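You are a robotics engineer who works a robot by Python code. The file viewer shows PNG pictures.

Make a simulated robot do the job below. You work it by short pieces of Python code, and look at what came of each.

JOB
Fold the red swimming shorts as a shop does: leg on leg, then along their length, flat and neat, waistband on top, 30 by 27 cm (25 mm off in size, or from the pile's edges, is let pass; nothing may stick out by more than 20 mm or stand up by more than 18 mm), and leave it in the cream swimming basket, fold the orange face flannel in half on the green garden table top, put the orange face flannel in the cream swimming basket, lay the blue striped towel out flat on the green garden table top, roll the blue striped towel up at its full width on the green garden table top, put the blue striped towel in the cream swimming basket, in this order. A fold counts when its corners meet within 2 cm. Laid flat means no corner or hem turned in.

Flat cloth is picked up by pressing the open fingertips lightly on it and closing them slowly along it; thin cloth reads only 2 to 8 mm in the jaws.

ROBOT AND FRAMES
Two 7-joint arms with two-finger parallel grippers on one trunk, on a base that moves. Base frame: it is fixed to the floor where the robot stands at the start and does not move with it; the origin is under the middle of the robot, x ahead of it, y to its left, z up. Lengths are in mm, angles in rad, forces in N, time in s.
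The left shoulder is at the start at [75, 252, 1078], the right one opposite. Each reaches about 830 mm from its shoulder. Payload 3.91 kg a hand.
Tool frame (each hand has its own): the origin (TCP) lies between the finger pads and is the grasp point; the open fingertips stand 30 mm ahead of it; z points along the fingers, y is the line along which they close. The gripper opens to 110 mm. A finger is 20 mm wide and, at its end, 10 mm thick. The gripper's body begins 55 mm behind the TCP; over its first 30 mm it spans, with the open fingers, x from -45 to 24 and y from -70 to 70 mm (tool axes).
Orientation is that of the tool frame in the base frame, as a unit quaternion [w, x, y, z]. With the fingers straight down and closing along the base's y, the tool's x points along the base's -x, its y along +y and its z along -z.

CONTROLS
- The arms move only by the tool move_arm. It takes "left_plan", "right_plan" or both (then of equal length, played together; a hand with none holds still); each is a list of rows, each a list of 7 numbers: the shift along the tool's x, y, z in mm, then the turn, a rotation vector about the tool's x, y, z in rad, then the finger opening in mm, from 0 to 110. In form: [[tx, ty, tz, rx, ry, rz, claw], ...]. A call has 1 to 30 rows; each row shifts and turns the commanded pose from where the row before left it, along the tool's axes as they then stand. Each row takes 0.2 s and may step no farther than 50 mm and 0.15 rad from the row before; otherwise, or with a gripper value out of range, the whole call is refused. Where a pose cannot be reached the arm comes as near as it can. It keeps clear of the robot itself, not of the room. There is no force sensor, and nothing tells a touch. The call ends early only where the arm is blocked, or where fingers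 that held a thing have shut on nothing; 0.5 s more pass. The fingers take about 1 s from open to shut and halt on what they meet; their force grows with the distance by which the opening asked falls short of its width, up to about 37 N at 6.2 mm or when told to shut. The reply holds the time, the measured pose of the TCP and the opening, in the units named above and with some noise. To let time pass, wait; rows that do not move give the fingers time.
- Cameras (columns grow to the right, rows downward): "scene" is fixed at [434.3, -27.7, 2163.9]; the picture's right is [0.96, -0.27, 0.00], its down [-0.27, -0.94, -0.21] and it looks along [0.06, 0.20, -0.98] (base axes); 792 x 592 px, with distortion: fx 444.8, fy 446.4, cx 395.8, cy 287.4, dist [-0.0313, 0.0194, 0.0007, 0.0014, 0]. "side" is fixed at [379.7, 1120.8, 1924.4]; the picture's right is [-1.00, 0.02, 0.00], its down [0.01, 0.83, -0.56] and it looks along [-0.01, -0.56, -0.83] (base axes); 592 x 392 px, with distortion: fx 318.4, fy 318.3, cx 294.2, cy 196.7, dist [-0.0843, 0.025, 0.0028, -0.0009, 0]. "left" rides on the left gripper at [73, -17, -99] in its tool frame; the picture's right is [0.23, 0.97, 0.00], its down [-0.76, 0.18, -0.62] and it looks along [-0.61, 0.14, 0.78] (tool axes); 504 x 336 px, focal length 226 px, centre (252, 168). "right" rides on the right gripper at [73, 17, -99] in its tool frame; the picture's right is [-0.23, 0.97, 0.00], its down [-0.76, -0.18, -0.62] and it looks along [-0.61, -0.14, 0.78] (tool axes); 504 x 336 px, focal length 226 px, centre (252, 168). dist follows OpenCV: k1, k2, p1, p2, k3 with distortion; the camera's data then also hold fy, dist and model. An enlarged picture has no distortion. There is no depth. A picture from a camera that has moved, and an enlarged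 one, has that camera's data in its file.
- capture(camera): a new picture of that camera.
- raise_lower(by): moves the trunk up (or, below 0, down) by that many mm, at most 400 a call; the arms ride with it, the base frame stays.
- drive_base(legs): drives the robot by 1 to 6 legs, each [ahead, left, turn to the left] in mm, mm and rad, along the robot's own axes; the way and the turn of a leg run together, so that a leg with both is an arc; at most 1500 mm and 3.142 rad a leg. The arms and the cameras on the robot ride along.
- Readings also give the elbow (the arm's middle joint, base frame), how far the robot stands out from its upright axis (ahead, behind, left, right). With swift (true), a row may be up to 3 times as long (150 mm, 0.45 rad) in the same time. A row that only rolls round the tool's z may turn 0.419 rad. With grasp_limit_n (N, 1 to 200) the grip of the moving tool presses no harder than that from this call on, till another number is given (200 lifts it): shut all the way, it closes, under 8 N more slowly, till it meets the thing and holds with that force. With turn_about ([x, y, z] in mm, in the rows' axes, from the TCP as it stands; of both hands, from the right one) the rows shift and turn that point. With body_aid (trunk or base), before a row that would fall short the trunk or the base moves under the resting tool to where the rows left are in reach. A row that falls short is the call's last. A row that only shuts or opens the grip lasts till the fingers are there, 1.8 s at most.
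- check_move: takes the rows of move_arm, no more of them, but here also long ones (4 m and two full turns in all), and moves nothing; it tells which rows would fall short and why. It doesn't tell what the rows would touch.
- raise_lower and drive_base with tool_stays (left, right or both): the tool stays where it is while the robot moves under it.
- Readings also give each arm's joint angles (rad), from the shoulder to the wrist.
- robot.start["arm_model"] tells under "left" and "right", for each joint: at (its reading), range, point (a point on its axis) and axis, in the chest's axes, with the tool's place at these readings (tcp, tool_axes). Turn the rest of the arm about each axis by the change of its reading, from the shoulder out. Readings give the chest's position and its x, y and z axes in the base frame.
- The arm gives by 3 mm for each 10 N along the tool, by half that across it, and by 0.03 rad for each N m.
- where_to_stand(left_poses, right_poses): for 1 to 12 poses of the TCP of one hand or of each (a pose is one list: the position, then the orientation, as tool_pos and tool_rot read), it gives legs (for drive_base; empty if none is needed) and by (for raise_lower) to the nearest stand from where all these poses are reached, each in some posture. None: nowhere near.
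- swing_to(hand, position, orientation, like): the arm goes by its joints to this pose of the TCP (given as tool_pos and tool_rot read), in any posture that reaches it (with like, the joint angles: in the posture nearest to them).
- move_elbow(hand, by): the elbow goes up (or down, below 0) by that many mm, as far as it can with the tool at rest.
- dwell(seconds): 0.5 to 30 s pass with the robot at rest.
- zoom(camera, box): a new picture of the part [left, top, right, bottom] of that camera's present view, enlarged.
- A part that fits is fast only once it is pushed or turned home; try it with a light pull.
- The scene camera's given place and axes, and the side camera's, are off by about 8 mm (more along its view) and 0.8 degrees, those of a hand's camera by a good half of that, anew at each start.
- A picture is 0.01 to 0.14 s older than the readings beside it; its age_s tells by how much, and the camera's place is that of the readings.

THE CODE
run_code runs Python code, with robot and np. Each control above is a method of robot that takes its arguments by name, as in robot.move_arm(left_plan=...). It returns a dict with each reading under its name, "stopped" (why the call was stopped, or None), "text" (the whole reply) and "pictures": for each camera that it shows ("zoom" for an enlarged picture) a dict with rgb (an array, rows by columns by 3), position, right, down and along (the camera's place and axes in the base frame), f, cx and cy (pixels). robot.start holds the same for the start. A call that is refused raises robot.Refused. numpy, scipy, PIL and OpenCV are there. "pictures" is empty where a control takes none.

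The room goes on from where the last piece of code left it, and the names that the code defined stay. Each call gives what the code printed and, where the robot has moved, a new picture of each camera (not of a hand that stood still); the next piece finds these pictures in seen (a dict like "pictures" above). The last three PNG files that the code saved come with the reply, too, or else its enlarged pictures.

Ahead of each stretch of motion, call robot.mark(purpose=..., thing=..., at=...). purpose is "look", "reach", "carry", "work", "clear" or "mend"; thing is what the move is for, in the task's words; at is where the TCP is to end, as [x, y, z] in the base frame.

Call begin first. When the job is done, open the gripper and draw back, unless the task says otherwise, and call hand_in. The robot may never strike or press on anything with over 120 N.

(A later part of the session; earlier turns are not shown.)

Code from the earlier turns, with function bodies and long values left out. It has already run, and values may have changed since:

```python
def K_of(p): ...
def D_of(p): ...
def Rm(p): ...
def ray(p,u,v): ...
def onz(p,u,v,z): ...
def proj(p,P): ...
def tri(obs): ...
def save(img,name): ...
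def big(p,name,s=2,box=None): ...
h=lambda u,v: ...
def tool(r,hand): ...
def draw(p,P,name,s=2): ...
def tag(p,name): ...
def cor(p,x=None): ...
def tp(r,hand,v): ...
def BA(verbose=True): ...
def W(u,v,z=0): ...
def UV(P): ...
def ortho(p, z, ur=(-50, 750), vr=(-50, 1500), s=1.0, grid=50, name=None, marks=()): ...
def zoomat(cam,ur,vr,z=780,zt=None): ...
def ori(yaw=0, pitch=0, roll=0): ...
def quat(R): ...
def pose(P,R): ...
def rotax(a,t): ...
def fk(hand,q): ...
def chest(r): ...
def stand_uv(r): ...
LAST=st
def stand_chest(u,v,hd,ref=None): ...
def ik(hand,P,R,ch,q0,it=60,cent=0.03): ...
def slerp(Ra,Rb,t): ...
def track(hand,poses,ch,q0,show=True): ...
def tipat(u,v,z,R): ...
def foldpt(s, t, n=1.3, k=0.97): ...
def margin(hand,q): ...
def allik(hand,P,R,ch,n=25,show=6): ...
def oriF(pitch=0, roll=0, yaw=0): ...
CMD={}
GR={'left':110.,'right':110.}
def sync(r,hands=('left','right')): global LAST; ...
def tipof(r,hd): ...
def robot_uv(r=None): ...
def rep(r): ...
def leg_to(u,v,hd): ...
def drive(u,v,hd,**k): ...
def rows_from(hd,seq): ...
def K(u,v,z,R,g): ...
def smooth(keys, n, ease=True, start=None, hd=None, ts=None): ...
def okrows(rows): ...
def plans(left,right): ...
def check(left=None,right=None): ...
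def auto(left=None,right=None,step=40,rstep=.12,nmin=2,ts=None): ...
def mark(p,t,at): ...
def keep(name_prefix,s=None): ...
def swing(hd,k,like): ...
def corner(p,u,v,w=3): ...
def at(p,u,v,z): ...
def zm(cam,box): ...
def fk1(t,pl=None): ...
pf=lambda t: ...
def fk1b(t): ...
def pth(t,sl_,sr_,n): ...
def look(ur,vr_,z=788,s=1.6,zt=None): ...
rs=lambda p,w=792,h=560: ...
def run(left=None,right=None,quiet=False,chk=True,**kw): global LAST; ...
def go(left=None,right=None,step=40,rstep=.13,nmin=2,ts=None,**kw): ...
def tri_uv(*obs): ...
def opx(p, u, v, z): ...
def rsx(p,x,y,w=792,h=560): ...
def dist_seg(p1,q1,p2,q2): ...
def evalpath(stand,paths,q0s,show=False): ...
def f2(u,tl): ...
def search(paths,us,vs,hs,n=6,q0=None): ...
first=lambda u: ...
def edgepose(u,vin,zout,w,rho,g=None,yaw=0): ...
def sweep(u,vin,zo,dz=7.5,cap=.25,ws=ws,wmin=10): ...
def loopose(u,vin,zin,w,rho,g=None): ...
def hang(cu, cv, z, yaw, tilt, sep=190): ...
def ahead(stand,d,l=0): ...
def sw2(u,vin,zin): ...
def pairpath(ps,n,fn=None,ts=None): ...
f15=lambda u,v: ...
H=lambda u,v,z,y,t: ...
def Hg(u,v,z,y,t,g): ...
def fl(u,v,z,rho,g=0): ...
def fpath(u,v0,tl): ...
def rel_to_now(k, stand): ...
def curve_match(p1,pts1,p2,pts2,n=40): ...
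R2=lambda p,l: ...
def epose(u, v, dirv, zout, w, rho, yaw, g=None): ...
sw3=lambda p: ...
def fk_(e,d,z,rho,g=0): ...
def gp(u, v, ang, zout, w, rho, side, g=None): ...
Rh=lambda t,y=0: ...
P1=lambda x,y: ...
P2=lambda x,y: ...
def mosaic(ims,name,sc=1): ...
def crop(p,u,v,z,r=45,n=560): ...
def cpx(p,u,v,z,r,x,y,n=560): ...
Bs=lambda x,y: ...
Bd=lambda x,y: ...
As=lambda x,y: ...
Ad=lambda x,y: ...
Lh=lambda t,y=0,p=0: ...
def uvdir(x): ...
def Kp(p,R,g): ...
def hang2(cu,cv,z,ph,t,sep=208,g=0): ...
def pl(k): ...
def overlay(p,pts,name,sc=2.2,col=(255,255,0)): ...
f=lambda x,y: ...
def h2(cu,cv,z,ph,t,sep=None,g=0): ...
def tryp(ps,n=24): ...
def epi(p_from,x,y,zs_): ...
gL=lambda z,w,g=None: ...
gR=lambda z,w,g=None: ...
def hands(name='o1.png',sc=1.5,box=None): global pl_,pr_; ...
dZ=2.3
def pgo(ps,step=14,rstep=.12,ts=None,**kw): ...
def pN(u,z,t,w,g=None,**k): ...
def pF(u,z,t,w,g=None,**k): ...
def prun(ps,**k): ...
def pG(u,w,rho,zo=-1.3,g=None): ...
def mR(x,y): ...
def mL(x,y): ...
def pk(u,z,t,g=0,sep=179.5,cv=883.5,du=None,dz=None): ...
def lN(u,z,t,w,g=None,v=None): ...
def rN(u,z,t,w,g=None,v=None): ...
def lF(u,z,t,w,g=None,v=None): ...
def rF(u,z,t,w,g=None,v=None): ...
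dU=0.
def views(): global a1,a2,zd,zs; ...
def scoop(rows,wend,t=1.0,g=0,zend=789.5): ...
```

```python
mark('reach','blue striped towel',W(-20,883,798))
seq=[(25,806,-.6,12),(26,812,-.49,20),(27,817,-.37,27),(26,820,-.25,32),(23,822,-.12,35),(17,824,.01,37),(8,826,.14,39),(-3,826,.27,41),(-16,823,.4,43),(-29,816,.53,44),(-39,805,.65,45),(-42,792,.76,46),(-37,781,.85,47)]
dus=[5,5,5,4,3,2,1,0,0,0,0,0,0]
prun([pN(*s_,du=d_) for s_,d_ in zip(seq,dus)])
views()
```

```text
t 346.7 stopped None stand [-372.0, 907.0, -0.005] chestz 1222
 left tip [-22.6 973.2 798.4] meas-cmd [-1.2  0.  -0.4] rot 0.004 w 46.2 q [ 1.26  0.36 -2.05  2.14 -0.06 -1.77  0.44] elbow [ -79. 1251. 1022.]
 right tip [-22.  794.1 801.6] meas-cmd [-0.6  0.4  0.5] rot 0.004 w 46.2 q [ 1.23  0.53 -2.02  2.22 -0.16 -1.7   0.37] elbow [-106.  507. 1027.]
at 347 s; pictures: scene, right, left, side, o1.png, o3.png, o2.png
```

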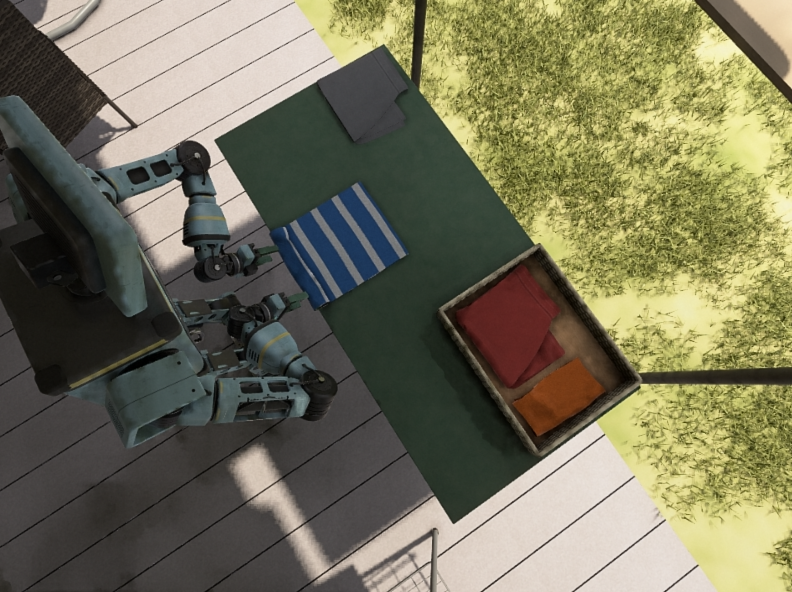

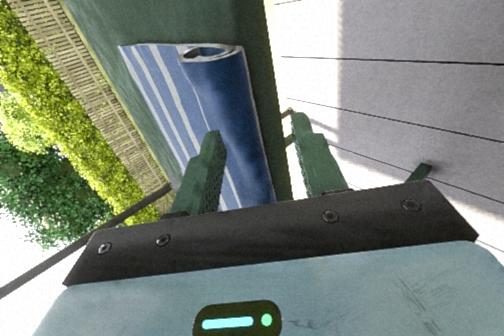

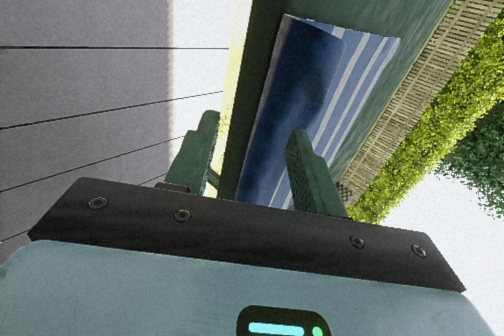

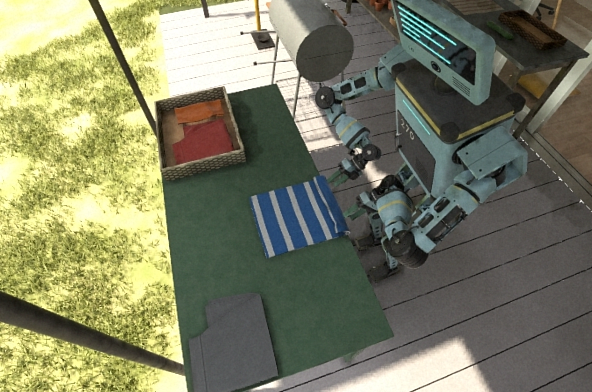

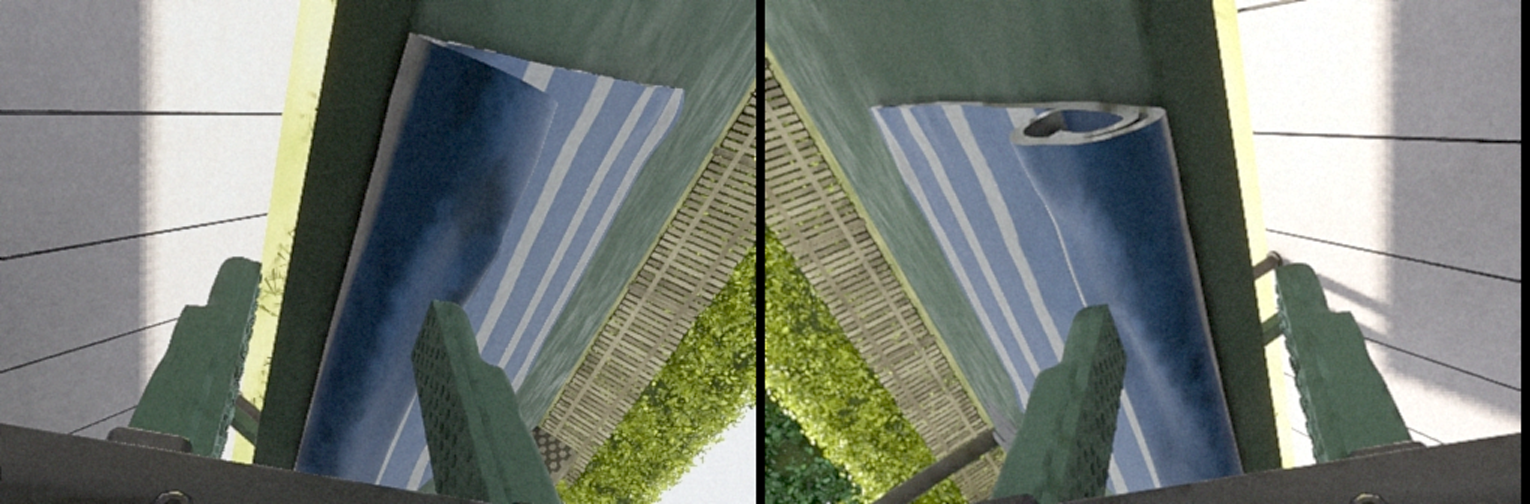

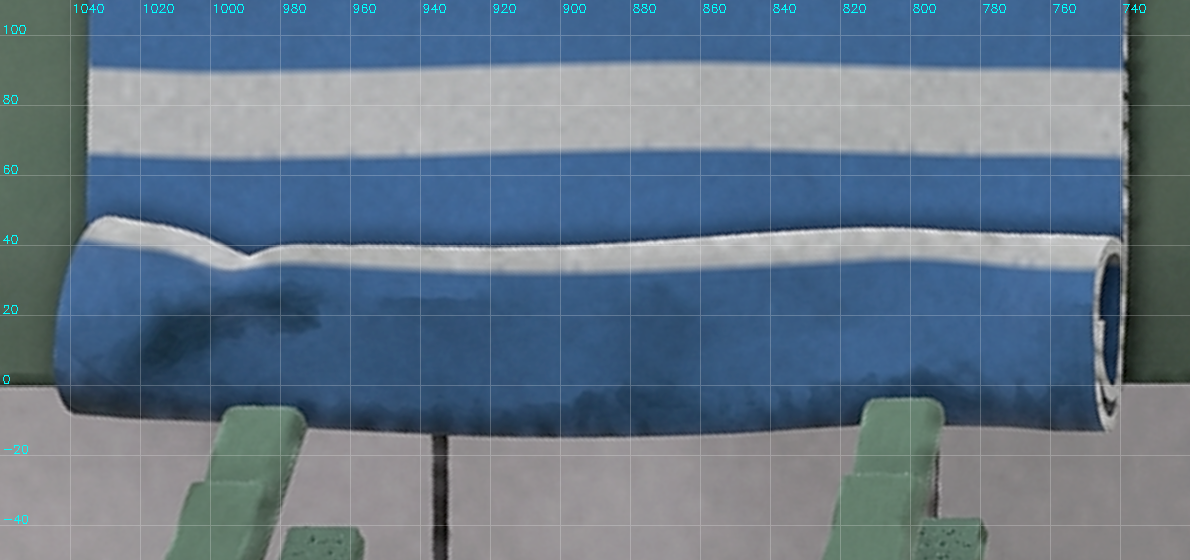

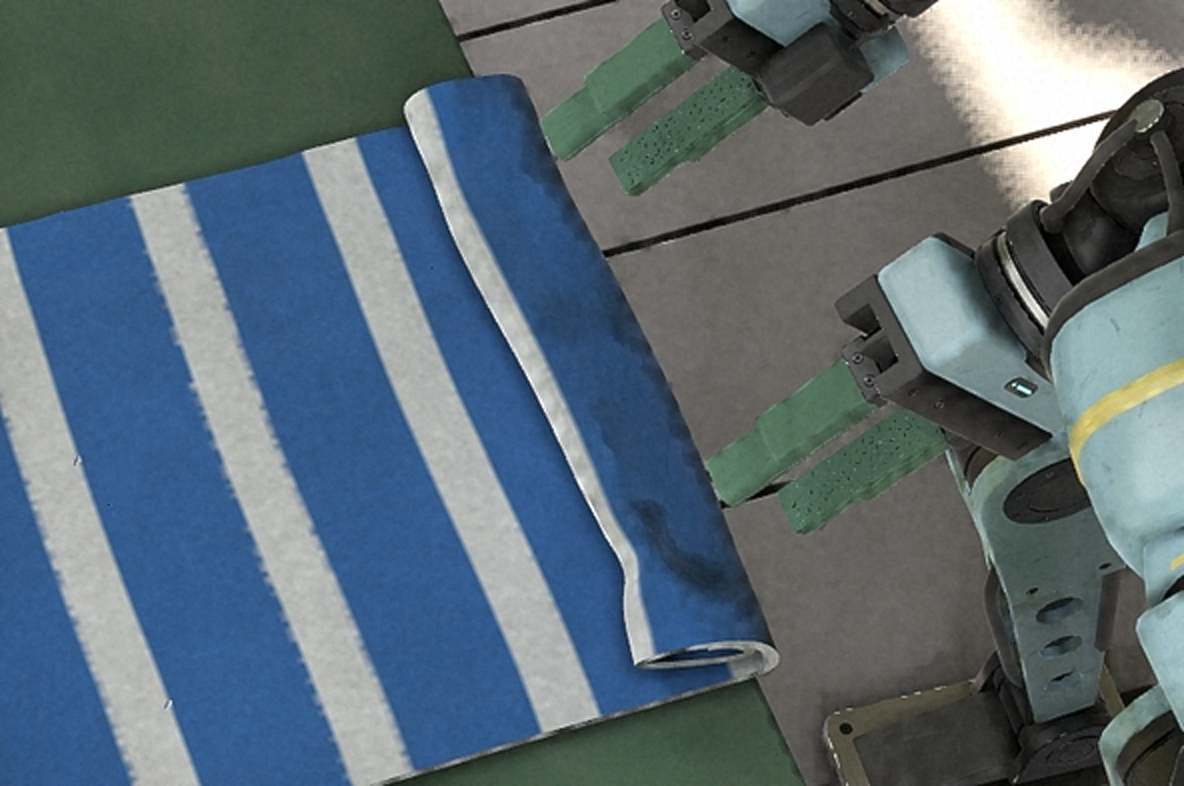

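```python
mark('reach','blue striped towel',W(1,883,792))
scoop([(-26,773,.93,52),(-12,771,1.0,54),(-4,774,1.0,50),(-3,780,1.0,40),(-2.5,785,1.0,29),(-1.5,788.5,1.0,16)],7)
views()
```

```text
t 348.5 stopped None stand [-372.0, 907.0, -0.005] chestz 1223
 left tip [  1.1 972.6 791.9] meas-cmd [ 0.1 -0.4 -0.7] rot 0.005 w 8.4 q [ 1.24  0.34 -2.1   2.03 -0.22 -1.76  0.47] elbow [ -82. 1244. 1016.]
 right tip [ -0.  793.8 795.4] meas-cmd [-0.5 -0.3  0.5] rot 0.007 w 5.9 q [ 1.22  0.51 -2.08  2.12 -0.32 -1.69  0.42] elbow [-107.  515. 1022.]
at 349 s; pictures: scene, right, left, side, o1.png, o3.png, o2.png
```

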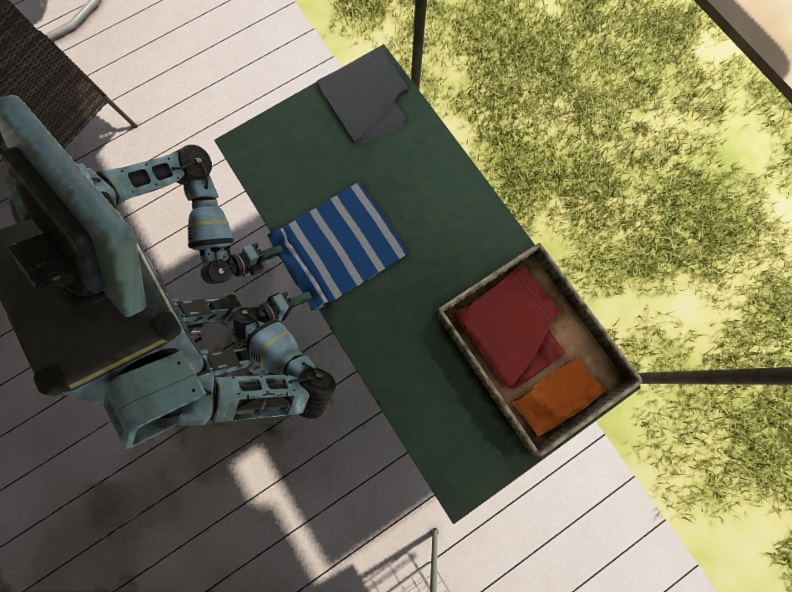

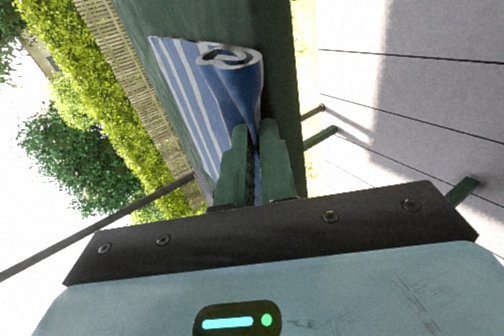

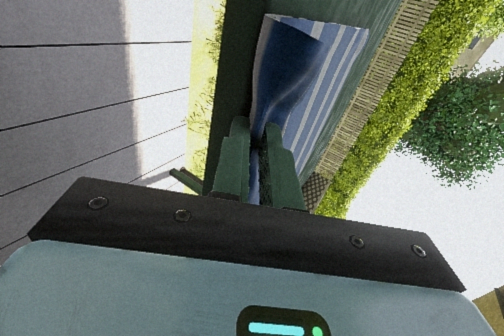

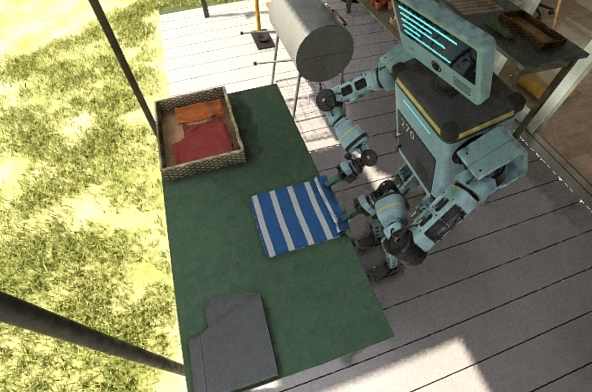

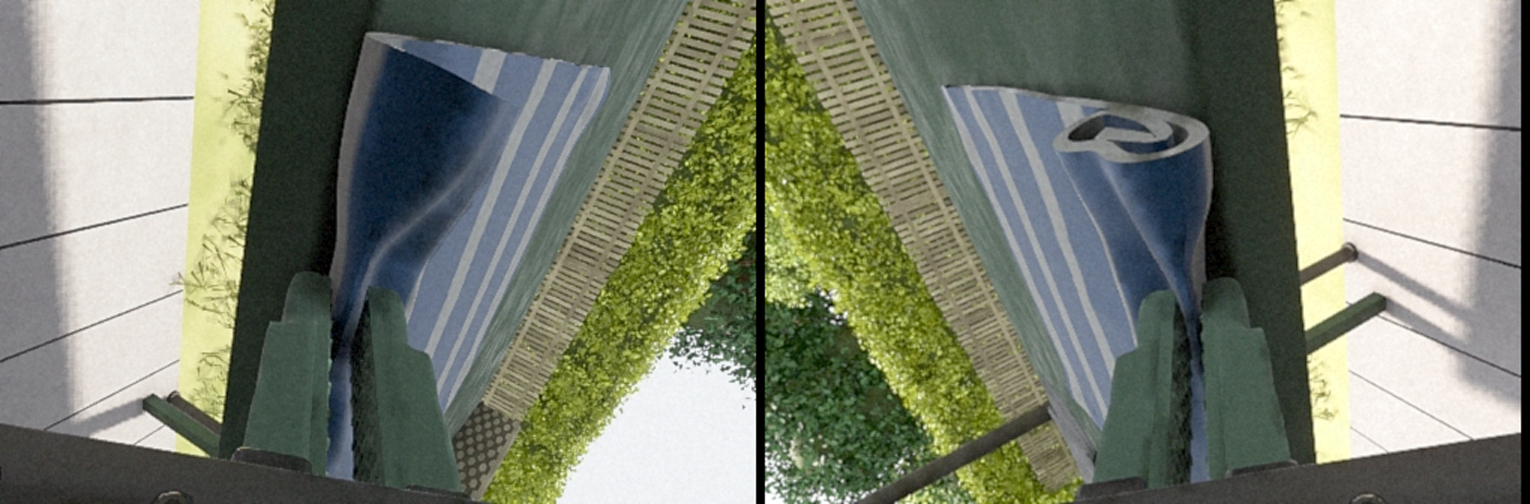

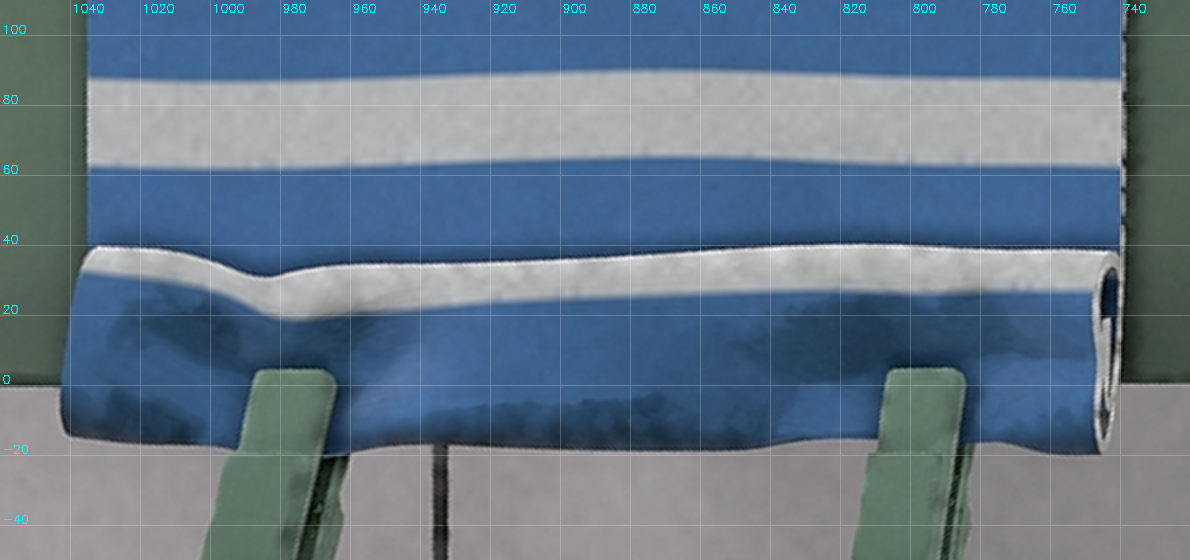

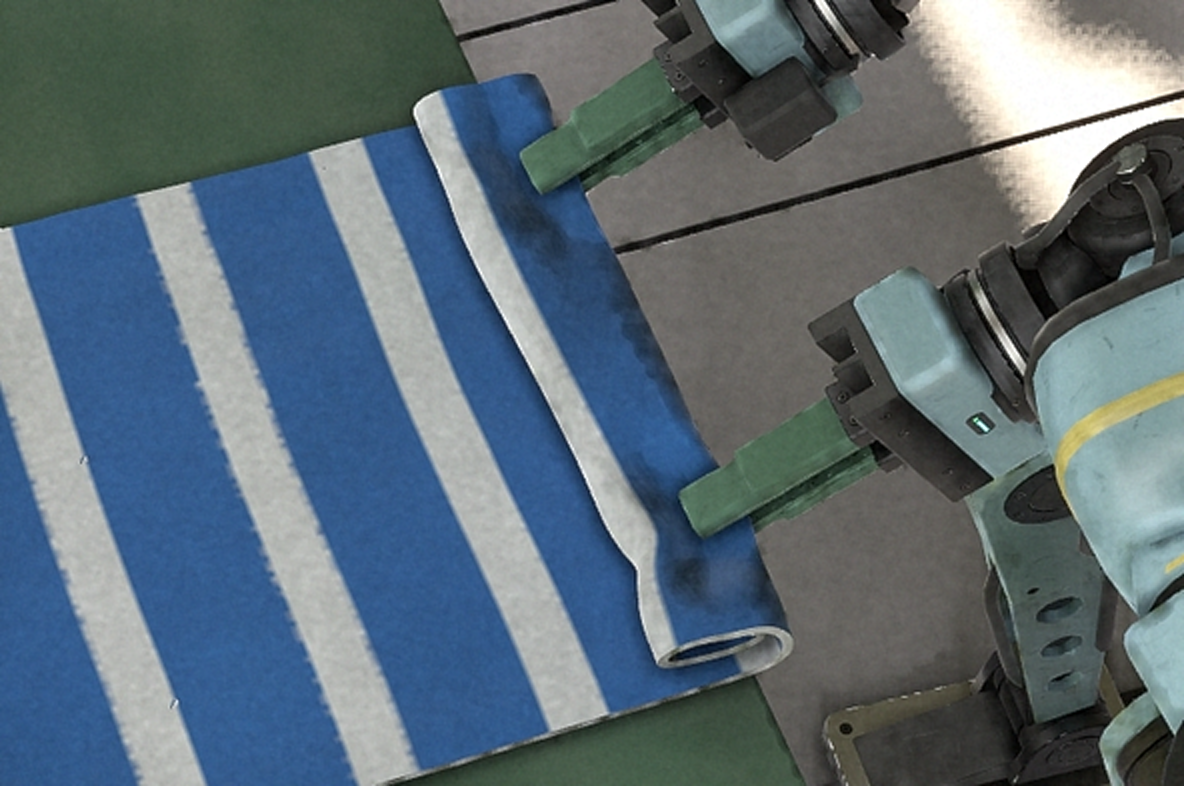

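```python
mark('work','blue striped towel',W(29,883,806))
pgo([pk(-49,797,.85),pk(-41,813,.52),pk(-23,829,.14),pk(0,828,-.25),pk(18,818,-.55),pk(29,806,-.68)],step=17,rstep=.14,ts=[.2,.38,.55,.72,.87,1])
views()
```

```text
t 353.4 stopped None stand [-372.0, 907.0, -0.005] chestz 1222
 left tip [ 29.  972.2 806. ] meas-cmd [-0. -1. -0.] rot 0.005 w 7.7 q [ 1.36  0.17 -1.46  1.03  1.66 -1.78 -0.68] elbow [ -41. 1185. 1059.]
 right tip [ 28.4 794.7 808.8] meas-cmd [-0.7  0.9  0.6] rot 0.007 w 4.9 q [ 1.4   0.29 -1.53  1.12  1.71 -1.76 -0.72] elbow [ -45.  589. 1072.]
at 353 s; pictures: scene, right, left, side, o1.png, o3.png, o2.png
```

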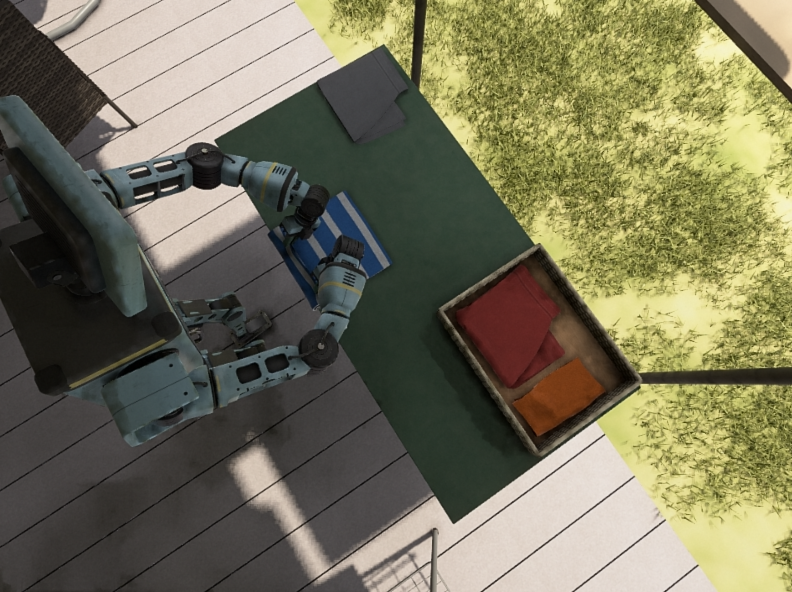

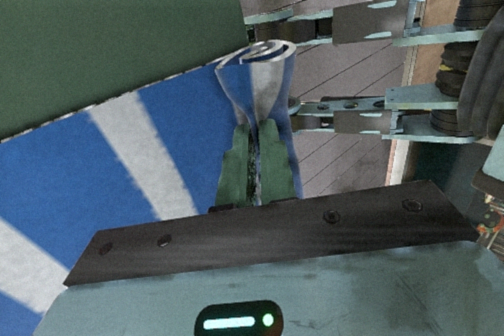

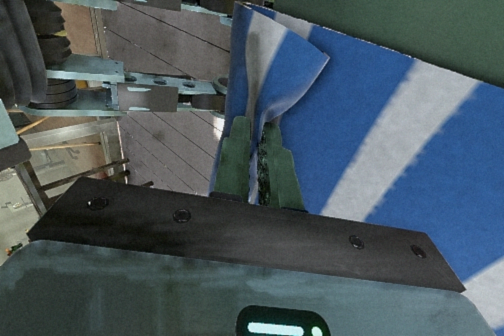

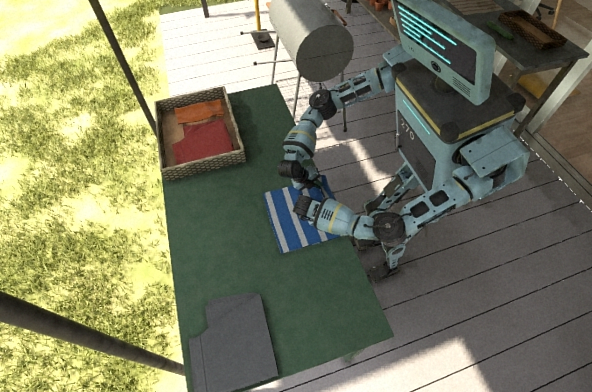

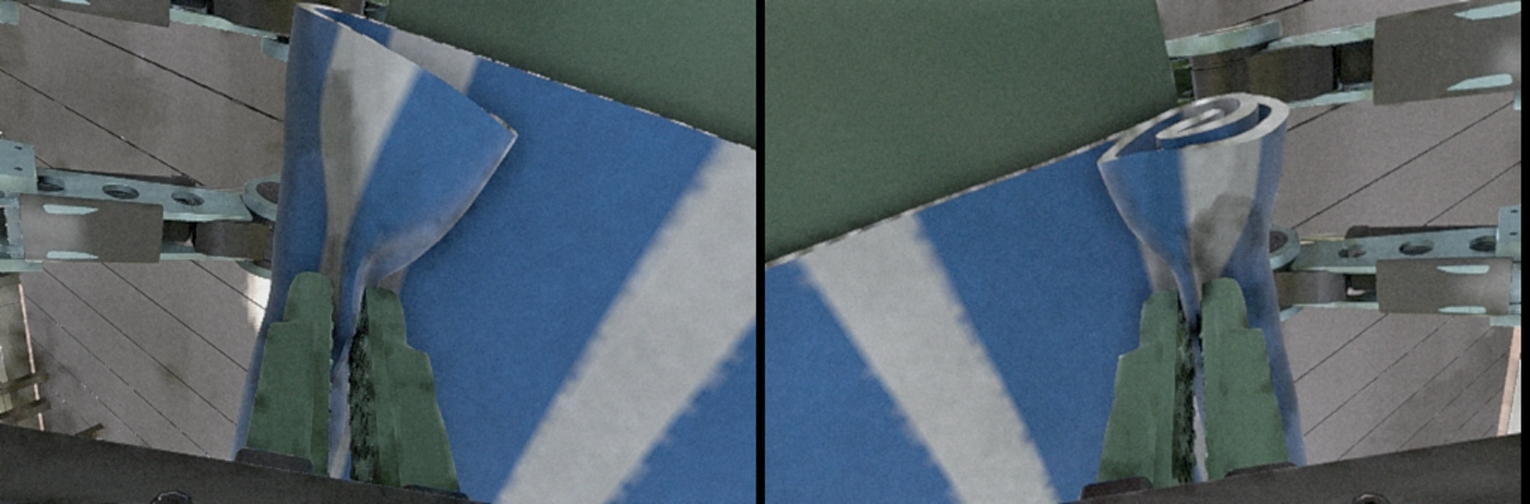

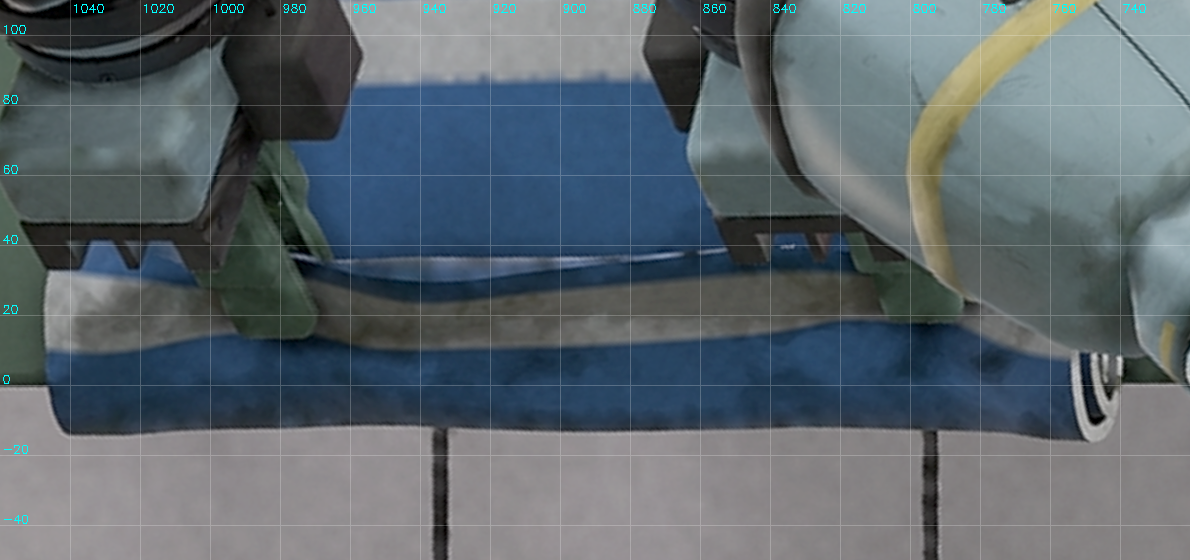

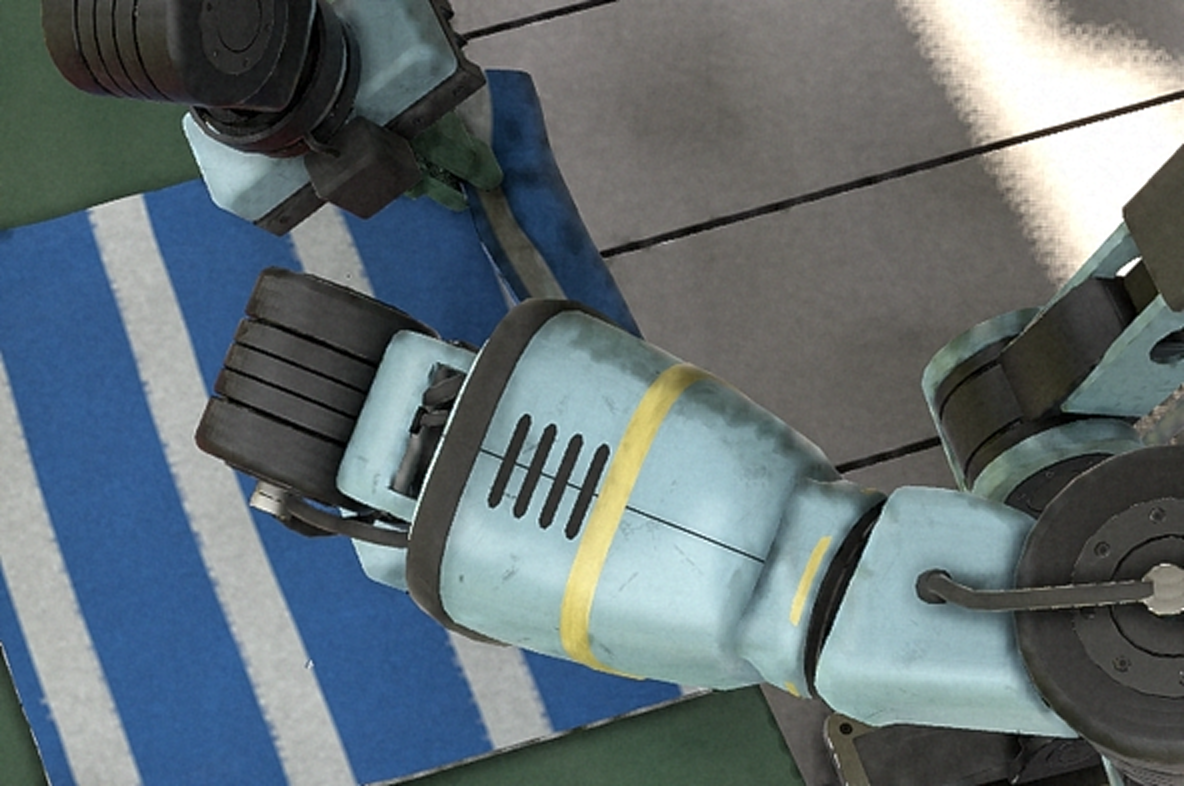

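```python
mark('reach','blue striped towel',W(-20,883,800))
seq=[(28,808,-.62,14),(29,814,-.5,22),(30,820,-.37,29),(29,824,-.25,34),(26,827,-.12,37),(19,829,.01,40),(9,831,.14,43),(-3,831,.27,46),(-17,828,.4,48),(-31,820,.53,50),(-41,807,.65,52),(-43,792,.76,54),(-38,780,.85,56)]
prun([pk(31,804,-.68)]+[pN(*s_) for s_ in seq])
views()
```

```text
t 356.8 stopped None stand [-372.0, 907.0, -0.005] chestz 1222
 left tip [-20.  972.8 800.9] meas-cmd [-0.4 -0.4 -0.1] rot 0.001 w 54.2 q [ 1.27  0.36 -2.04  2.14 -0.05 -1.77  0.43] elbow [ -77. 1250. 1024.]
 right tip [-20.3 794.2 803.8] meas-cmd [-0.9  0.4  0.4] rot 0.004 w 54.2 q [ 1.24  0.53 -2.03  2.22 -0.14 -1.7   0.38] elbow [-102.  508. 1030.]
at 357 s; pictures: scene, right, left, side, o1.png, o3.png, o2.png
```

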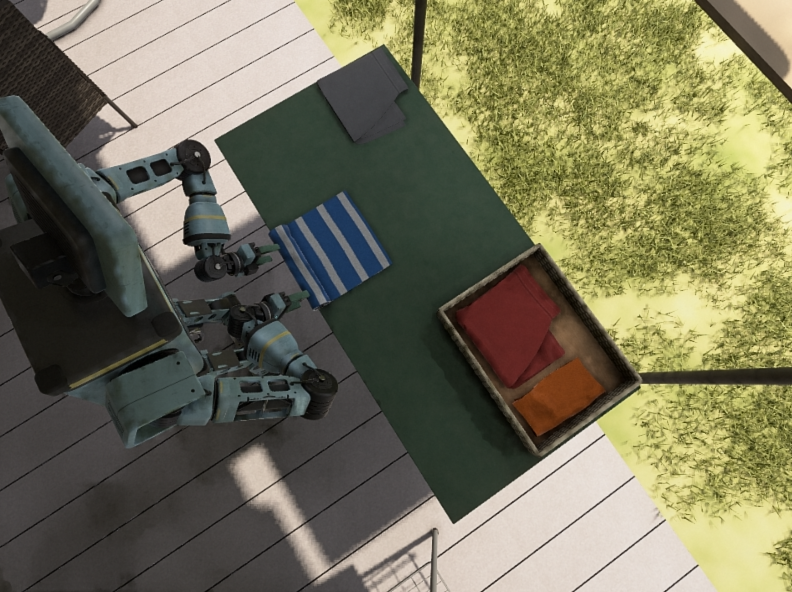

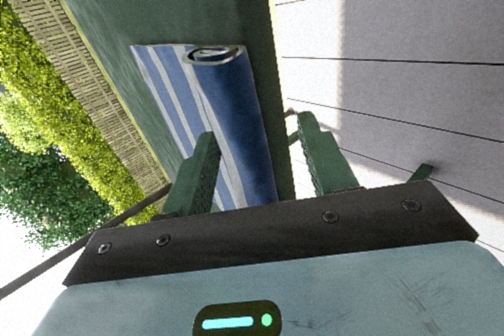

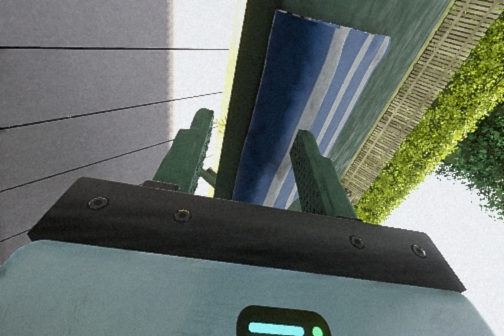

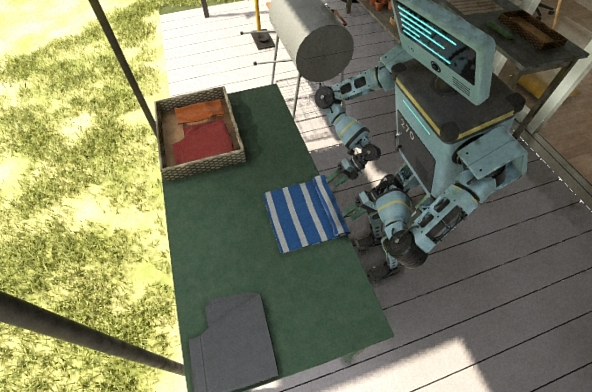

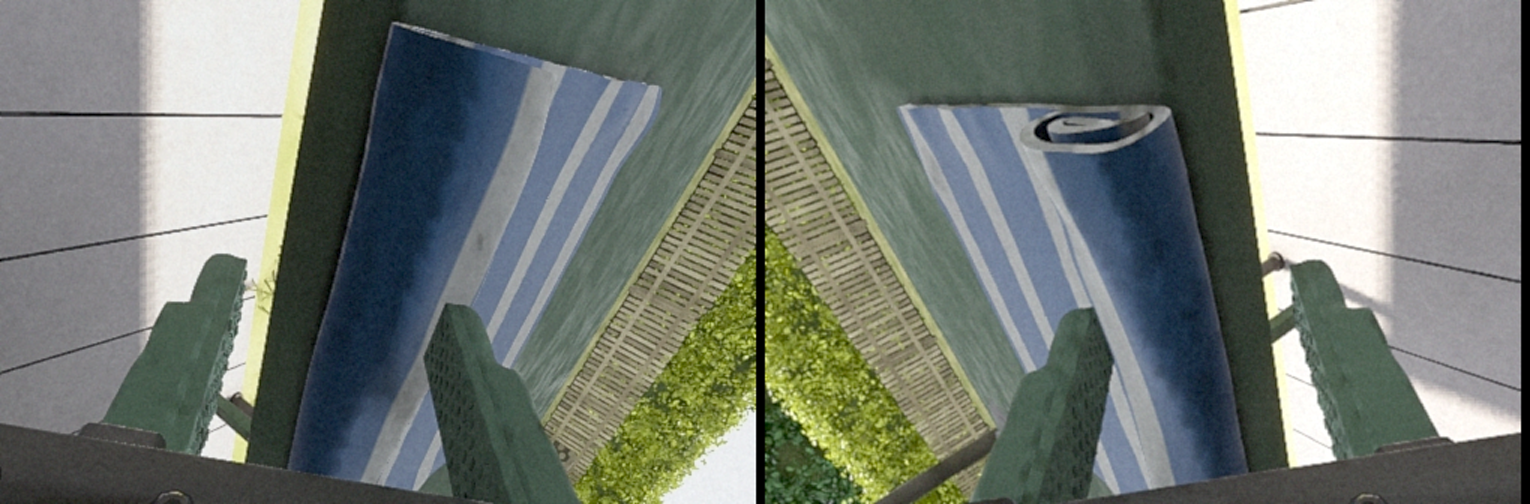

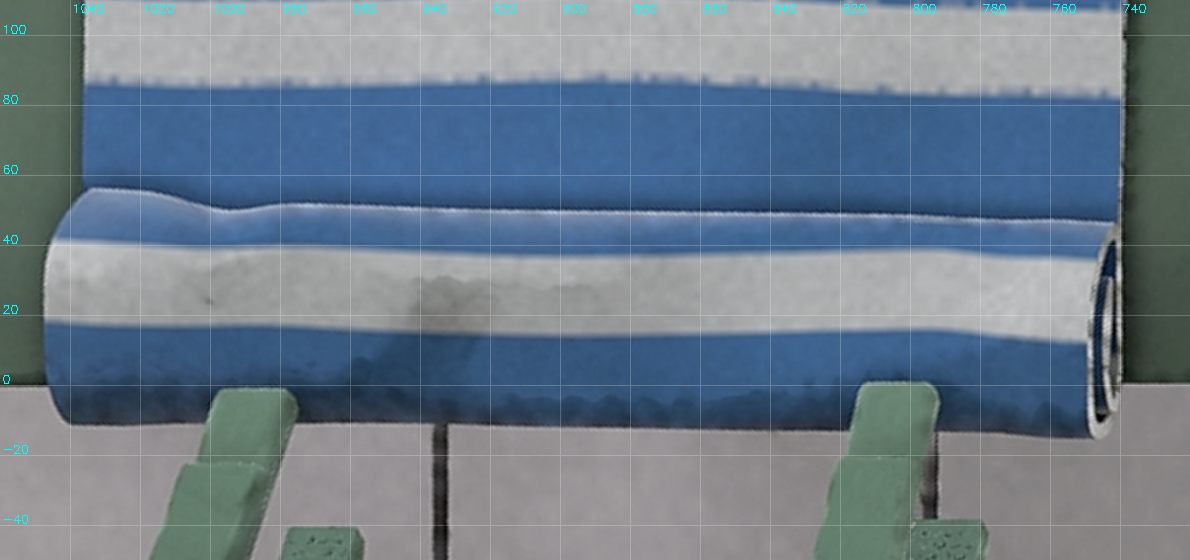

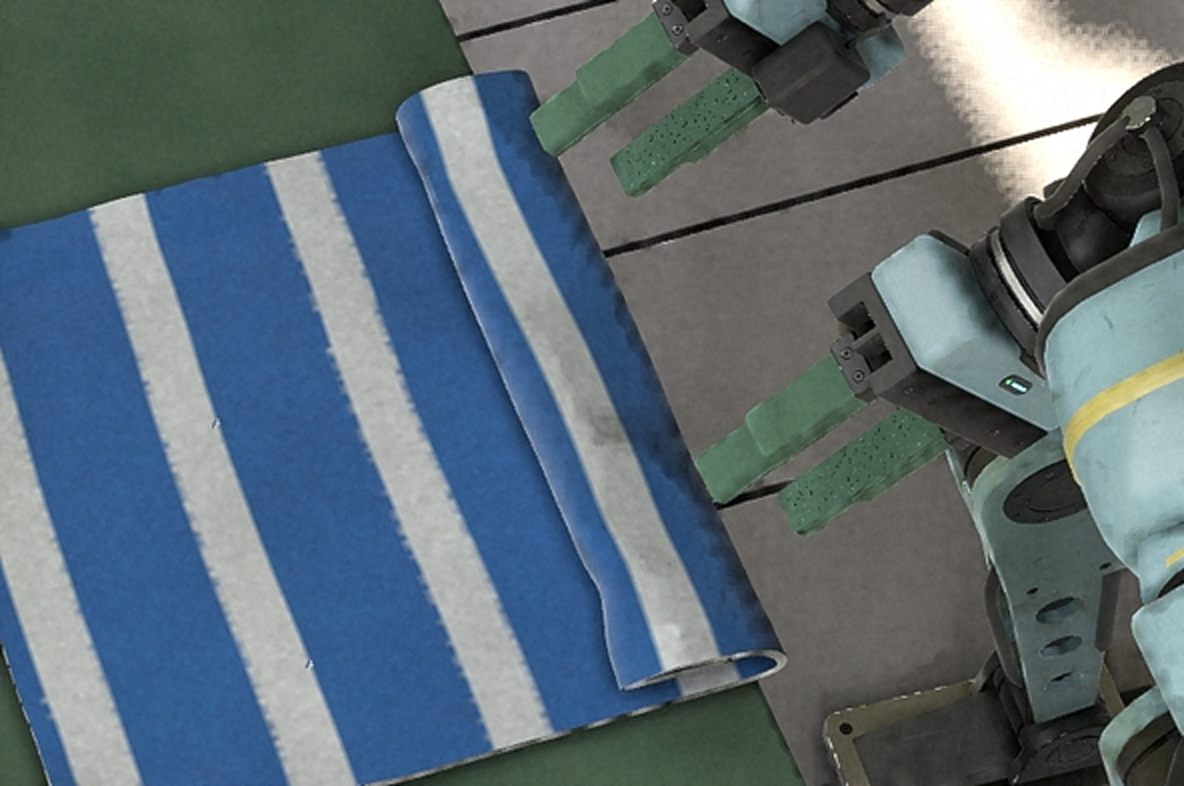

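```python
mark('reach','blue striped towel',W(1,883,792))
scoop([(-26,773,.93,57),(-12,771,1.0,57),(-4,774,1.0,52),(-3,780,1.0,42),(-2.5,785,1.0,31),(-1.5,788.5,1.0,18)],7)
a1,a2=hands('o4.png')
wl,wr=LAST['left']['opening'] if 'left' in LAST else None,None
print([k for k in LAST.keys()])
zs=zoomat('scene',(-70,150),(700,1070),780,830);ortho(zs,785,(-50,110),(720,1060),3.5,name='o3.png',grid=20)
```

```text
t 359.0 stopped None stand [-372.0, 907.0, -0.005] chestz 1223
 left tip [  1.3 973.  791.7] meas-cmd [ 0.3 -0.1 -0.9] rot 0.007 w 8.8 q [ 1.25  0.33 -2.11  2.02 -0.2  -1.77  0.48] elbow [ -78. 1240. 1019.]
 right tip [  0.8 794.1 795.9] meas-cmd [0.2 0.  0.9] rot 0.010 w 9.8 q [ 1.22  0.5  -2.09  2.11 -0.32 -1.7   0.43] elbow [-104.  517. 1023.]
['stopped', 'text', 't', 'left_tool_pos', 'left_tool_rot', 'left_gripper_width', 'left_joint angles', 'left_elbow', 'right_tool_pos', 'right_tool_rot', 'right_gripper_width', 'right_joint angles', 'right_elbow', "left joints allow a turn about the tool's z of", "right joints allow a turn about the tool's z of", 'trunk travel left (down, up)', 'robot x, y, heading', 'stands out', 'chest position', 'chest axes', 'pictures']
at 359 s; pictures: scene, right, left, side, o4.png, o3.png
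```

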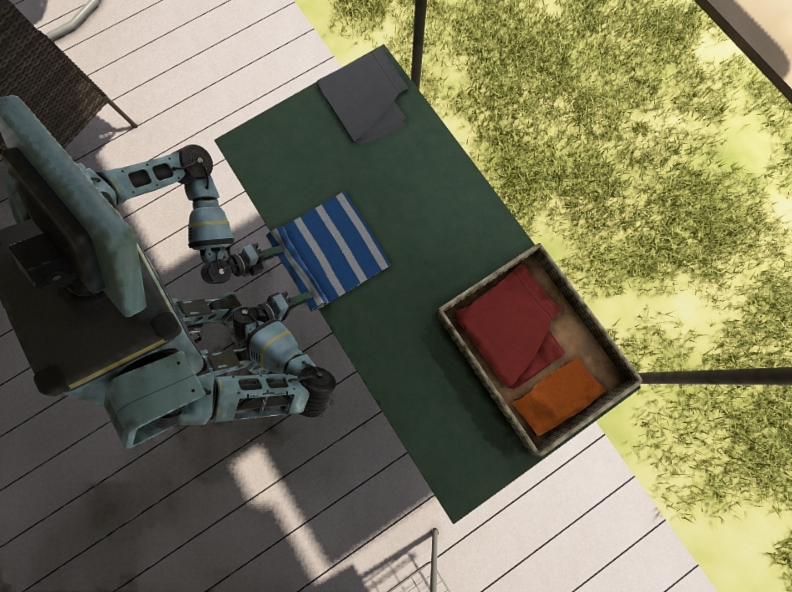

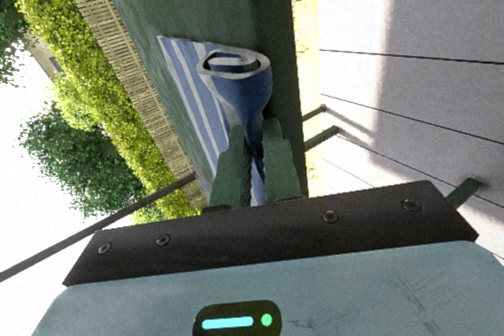

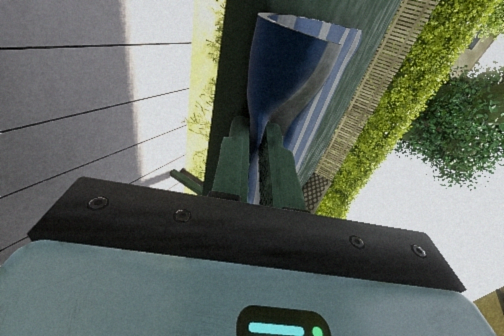

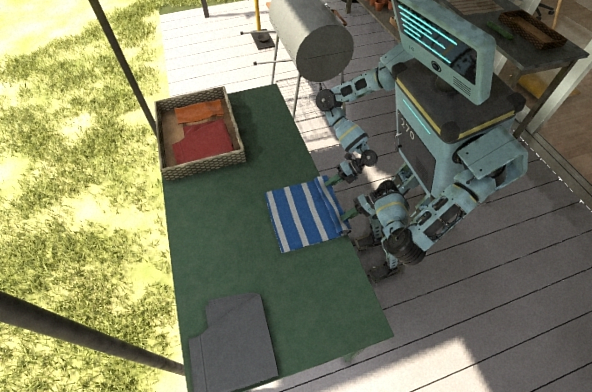

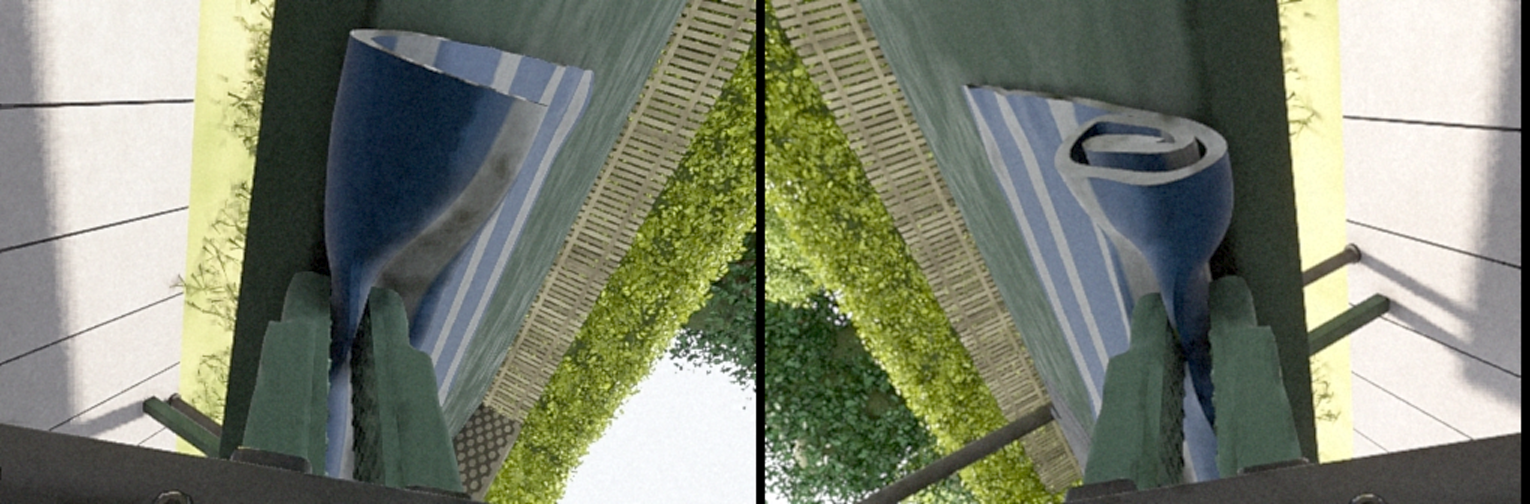

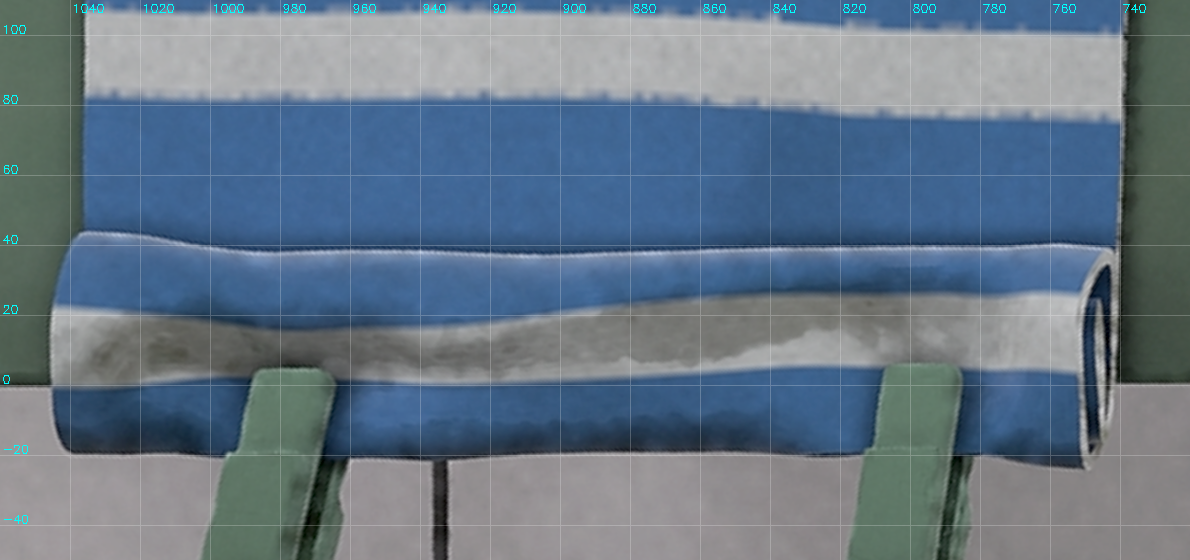

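```python
mark('work','blue striped towel',W(36,883,812))
pgo([pk(-47,798,.85),pk(-40,815,.52),pk(-21,830,.14),pk(4,830,-.25),pk(24,821,-.55),pk(36,812,-.68)],step=17,rstep=.14,ts=[.2,.38,.55,.72,.87,1])
views()
```

```text
t 363.9 stopped None stand [-372.0, 907.0, -0.005] chestz 1222
 left tip [ 35.8 972.  811.7] meas-cmd [-0.1 -1.1 -0.3] rot 0.008 w 7.3 q [ 1.39  0.16 -1.47  1.    1.67 -1.78 -0.7 ] elbow [ -38. 1181. 1065.]
 right tip [ 35.4 794.7 815.4] meas-cmd [-0.8  0.8  1.2] rot 0.009 w 9.1 q [ 1.42  0.28 -1.53  1.1   1.72 -1.76 -0.74] elbow [ -42.  591. 1077.]
at 364 s; pictures: scene, right, left, side, o1.png, o3.png, o2.png
```

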